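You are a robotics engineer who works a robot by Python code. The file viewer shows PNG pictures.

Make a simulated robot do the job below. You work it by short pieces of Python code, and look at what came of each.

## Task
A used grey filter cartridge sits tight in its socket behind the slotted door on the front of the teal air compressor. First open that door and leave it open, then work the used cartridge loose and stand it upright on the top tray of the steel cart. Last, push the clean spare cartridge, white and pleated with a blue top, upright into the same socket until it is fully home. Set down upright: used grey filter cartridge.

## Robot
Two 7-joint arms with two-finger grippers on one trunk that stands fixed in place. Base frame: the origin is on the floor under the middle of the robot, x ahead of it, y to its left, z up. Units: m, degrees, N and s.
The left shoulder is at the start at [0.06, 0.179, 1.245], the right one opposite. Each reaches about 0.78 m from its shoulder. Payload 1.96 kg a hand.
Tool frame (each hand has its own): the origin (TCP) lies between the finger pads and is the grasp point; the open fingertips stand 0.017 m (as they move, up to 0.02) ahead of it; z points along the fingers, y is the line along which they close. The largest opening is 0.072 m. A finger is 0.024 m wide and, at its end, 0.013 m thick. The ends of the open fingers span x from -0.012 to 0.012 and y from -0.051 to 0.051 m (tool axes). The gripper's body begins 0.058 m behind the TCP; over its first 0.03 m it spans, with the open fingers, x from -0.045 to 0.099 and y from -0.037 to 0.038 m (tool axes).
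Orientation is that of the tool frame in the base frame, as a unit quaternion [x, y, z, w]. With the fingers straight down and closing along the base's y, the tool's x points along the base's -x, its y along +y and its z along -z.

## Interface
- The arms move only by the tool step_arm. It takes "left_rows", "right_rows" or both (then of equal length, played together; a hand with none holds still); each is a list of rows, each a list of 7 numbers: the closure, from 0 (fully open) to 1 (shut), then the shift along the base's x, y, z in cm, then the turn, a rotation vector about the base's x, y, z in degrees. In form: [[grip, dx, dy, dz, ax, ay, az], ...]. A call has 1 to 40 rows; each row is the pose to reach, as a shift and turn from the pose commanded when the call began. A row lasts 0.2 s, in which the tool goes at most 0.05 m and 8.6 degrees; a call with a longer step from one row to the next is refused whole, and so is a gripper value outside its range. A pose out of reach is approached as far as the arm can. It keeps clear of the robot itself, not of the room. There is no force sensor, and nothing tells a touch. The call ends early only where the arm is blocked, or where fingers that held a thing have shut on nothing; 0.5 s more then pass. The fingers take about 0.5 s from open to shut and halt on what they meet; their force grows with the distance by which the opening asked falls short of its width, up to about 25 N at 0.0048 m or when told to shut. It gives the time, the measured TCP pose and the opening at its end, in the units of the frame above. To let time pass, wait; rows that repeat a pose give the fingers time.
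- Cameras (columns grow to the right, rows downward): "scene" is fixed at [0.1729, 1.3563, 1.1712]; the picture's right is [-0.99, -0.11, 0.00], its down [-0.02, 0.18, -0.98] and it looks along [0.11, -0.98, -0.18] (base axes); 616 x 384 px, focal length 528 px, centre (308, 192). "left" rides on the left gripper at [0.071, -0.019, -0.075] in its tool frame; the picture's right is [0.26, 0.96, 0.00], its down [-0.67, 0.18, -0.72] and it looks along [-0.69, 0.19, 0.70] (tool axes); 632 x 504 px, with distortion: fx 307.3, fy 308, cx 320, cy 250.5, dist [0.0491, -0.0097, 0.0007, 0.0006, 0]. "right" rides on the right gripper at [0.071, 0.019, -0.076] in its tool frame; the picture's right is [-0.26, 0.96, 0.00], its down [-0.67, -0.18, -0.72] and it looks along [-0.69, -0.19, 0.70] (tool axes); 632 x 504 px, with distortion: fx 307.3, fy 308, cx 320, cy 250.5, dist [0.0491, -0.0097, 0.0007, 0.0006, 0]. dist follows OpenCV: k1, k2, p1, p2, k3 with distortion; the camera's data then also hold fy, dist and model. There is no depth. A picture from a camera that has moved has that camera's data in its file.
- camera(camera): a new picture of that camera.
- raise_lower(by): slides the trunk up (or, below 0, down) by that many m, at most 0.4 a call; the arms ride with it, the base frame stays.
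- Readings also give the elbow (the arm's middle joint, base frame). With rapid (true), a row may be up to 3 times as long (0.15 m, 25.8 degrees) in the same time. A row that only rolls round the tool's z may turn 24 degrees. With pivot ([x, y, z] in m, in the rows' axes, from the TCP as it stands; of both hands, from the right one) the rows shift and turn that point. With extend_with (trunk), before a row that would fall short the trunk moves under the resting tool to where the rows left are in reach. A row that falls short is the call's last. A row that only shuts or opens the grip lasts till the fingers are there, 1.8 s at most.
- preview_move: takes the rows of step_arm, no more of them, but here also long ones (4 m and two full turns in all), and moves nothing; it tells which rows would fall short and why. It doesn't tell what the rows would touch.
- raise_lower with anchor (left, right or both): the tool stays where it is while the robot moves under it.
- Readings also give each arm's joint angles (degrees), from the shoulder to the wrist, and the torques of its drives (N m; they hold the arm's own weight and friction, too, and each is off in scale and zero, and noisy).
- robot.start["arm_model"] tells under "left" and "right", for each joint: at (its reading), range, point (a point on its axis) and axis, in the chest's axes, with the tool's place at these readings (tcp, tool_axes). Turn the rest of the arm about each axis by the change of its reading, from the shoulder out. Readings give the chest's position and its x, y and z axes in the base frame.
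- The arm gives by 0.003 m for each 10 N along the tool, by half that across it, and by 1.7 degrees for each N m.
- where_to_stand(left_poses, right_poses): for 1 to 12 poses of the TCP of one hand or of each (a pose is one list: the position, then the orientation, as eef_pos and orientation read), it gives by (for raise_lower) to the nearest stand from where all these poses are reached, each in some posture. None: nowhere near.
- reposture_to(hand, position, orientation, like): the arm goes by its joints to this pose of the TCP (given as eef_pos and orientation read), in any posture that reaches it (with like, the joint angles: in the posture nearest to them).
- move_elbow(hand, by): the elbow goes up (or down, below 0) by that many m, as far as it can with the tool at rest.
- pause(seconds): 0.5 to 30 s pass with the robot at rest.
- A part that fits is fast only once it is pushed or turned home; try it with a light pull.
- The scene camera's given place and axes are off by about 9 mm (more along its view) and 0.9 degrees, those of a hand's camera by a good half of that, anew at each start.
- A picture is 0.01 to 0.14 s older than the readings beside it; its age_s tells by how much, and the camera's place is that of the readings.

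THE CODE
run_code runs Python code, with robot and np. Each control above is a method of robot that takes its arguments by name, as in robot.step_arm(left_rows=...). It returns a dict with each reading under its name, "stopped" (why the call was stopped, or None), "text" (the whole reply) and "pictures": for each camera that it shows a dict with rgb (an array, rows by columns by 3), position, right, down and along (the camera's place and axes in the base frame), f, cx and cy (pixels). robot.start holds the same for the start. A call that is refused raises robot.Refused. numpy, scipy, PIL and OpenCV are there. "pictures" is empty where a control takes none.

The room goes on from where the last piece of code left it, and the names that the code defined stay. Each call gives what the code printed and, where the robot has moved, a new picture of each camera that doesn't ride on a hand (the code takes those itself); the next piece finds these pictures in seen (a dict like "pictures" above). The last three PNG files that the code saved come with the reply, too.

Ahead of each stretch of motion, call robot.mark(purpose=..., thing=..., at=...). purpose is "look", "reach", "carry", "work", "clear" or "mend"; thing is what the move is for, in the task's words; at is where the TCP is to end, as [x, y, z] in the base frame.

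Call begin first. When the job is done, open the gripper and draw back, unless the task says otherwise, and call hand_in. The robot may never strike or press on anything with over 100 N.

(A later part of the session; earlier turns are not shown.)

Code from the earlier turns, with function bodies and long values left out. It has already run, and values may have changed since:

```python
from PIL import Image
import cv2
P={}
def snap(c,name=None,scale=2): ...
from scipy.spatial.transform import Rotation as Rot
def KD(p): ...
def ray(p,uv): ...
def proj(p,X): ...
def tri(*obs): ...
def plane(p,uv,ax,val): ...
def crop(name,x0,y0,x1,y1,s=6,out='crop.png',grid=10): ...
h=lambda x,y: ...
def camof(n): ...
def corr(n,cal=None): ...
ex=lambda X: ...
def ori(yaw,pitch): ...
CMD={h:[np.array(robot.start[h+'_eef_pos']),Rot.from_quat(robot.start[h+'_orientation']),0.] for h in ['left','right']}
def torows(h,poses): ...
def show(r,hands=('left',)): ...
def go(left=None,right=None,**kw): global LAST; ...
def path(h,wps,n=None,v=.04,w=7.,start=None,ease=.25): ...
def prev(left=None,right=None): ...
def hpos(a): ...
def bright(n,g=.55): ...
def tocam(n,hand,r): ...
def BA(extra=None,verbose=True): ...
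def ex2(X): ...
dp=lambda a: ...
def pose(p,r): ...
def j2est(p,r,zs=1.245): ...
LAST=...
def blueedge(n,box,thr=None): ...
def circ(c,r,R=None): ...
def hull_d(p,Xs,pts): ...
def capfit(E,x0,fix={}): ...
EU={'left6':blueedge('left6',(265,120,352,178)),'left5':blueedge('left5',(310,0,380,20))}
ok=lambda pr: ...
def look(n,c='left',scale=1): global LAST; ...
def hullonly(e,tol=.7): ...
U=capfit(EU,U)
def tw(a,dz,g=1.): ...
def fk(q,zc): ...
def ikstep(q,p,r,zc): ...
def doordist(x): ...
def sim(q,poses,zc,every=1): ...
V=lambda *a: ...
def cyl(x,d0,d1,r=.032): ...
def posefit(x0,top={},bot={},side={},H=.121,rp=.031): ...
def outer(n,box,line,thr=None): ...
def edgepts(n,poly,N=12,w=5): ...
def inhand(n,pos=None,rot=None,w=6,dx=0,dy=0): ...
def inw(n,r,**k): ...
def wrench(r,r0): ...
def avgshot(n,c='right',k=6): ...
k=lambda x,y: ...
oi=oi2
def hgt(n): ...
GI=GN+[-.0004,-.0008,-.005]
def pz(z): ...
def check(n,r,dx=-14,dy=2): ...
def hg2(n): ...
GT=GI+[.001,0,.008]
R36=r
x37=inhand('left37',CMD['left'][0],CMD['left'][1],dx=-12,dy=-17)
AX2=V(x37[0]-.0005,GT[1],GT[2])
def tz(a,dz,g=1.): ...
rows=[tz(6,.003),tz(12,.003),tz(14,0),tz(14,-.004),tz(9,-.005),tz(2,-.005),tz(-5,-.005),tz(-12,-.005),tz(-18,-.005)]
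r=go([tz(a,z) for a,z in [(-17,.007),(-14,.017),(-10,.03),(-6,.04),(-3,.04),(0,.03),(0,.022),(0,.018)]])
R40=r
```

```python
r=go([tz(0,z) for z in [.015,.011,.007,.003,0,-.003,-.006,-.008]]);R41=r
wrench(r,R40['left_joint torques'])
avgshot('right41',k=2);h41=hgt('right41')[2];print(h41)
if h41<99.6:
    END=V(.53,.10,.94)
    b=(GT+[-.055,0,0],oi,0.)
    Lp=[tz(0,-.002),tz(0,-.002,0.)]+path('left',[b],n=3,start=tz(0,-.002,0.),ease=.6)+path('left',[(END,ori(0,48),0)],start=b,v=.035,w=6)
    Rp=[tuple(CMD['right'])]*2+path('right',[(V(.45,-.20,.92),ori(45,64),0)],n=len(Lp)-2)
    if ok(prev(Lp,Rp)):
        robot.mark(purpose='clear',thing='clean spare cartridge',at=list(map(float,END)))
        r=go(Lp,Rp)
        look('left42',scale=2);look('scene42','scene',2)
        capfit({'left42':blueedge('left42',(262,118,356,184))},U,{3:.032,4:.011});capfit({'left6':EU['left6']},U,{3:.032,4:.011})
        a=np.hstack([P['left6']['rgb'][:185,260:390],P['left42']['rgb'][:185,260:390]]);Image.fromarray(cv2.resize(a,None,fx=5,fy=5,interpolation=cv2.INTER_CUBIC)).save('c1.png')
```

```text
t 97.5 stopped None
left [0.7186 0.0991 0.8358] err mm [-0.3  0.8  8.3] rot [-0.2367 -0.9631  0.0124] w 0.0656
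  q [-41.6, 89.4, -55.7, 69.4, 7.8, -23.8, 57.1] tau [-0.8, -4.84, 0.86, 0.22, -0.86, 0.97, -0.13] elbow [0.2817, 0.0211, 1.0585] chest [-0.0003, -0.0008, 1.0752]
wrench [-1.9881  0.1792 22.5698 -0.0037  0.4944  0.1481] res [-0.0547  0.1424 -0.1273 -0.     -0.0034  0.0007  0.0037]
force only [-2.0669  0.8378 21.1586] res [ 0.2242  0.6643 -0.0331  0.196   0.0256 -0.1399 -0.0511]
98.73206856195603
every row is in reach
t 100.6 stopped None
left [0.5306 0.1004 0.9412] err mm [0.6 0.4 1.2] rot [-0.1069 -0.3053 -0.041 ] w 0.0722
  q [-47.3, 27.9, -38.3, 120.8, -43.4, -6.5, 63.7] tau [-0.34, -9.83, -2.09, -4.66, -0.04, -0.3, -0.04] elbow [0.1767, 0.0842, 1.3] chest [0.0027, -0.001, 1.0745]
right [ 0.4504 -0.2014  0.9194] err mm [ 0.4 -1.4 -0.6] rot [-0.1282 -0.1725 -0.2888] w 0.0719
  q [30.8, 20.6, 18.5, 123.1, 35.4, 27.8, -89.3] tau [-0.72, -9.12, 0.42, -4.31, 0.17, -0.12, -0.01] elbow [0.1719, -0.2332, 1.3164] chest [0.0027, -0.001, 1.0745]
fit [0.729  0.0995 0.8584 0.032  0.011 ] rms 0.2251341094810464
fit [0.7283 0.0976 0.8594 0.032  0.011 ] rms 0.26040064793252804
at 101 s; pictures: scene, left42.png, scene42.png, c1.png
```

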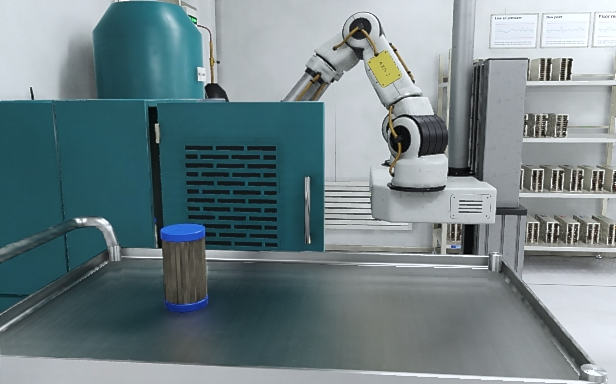

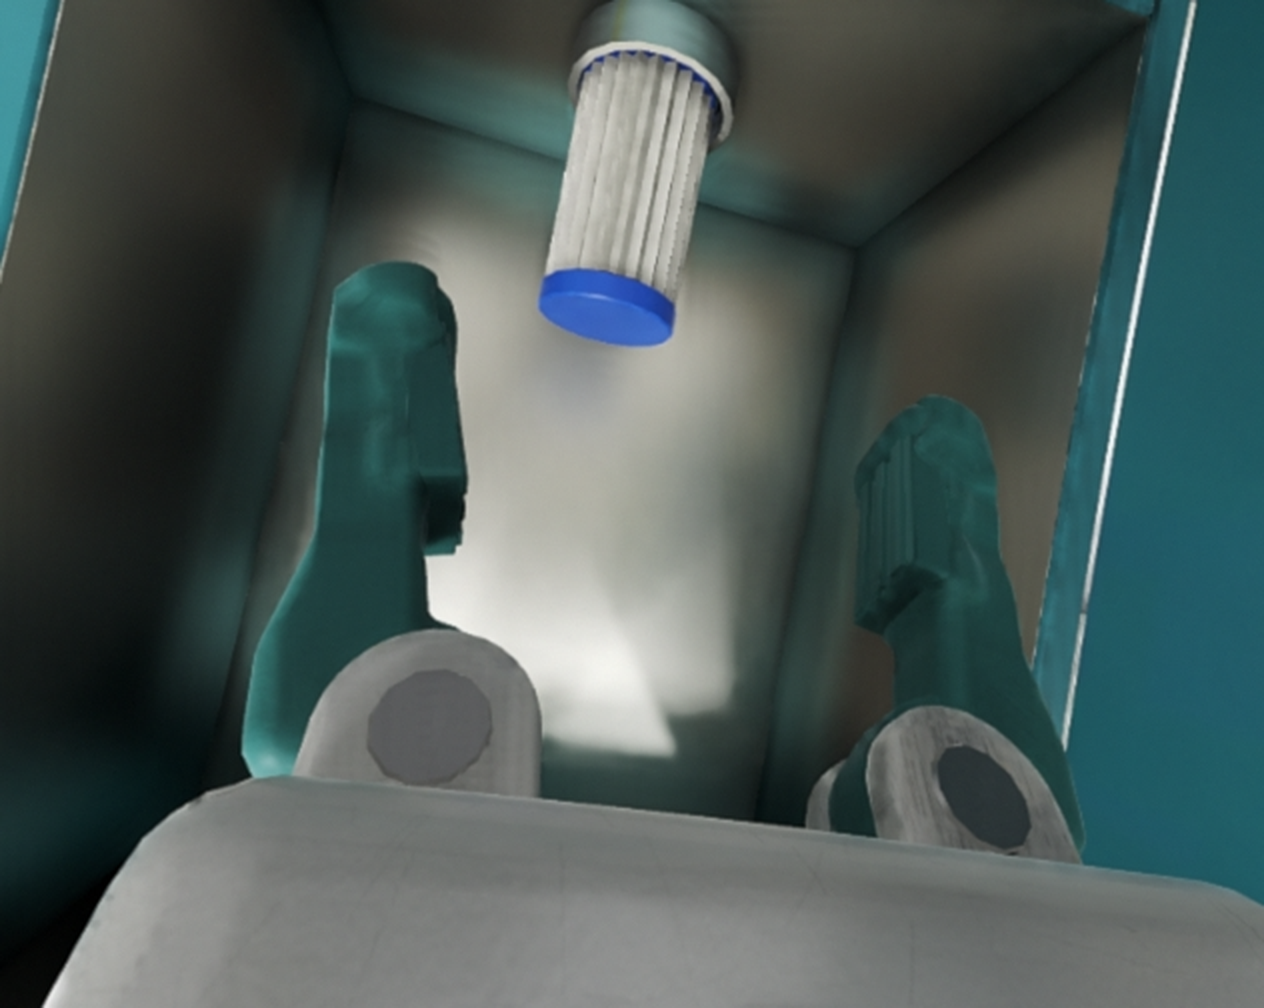

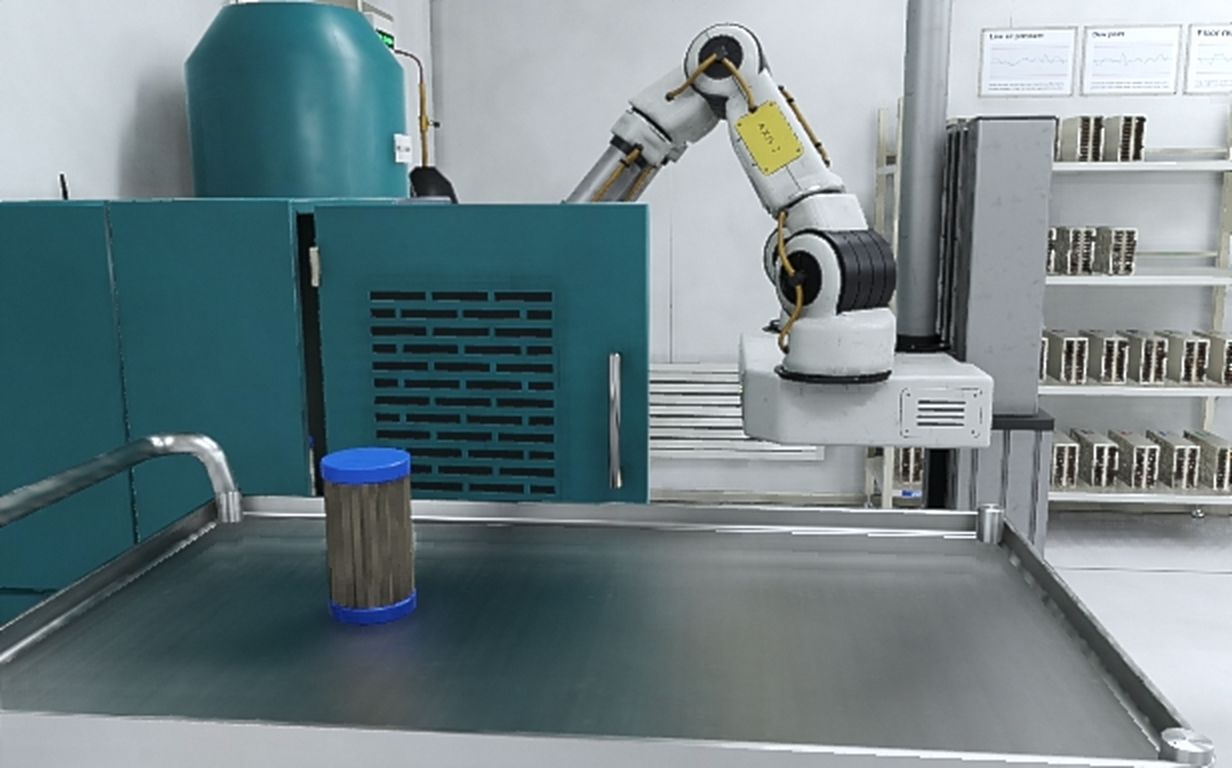

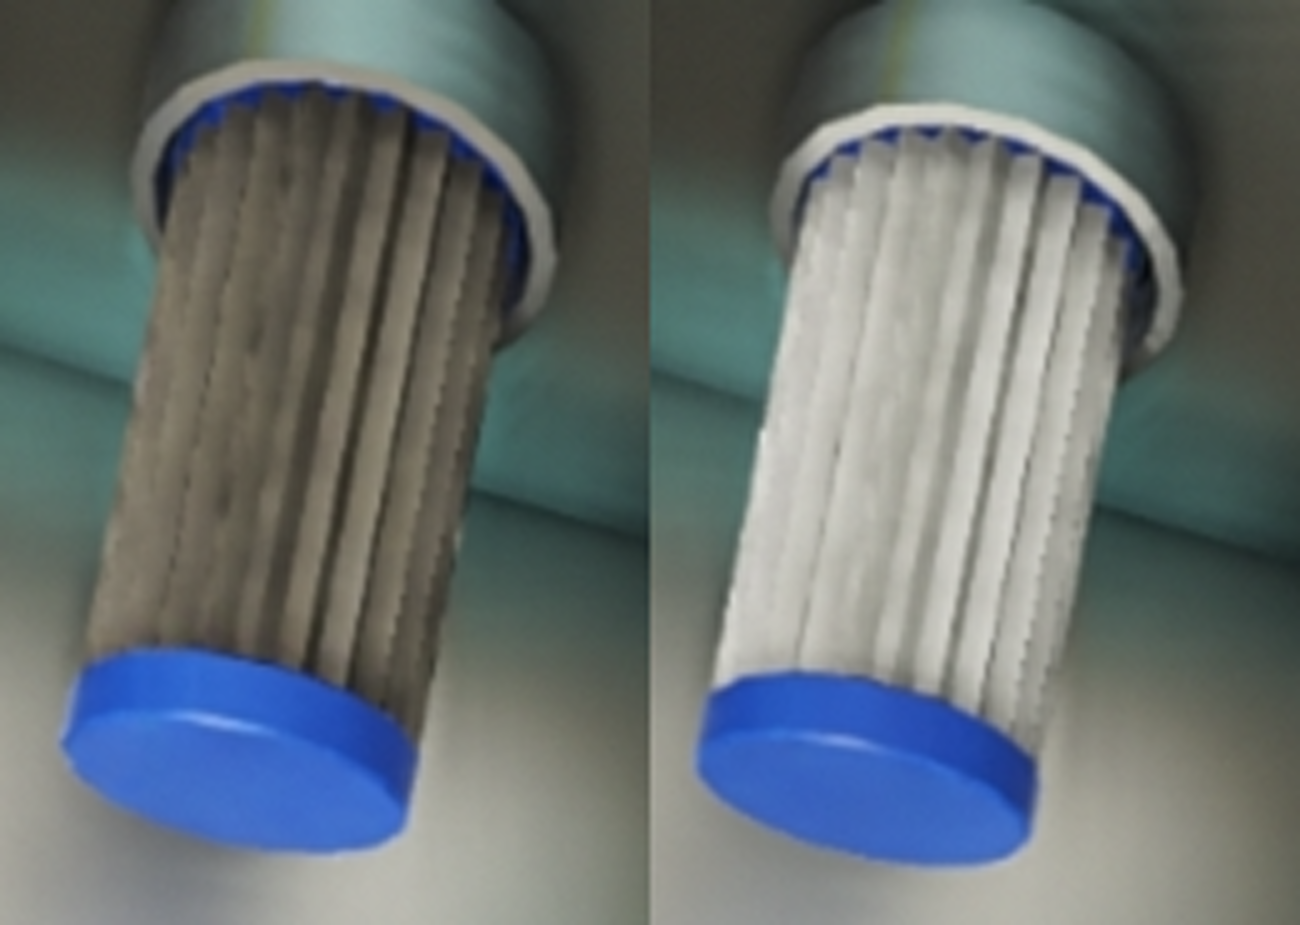

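Request:
hand_in()

```text
Handed in.
```

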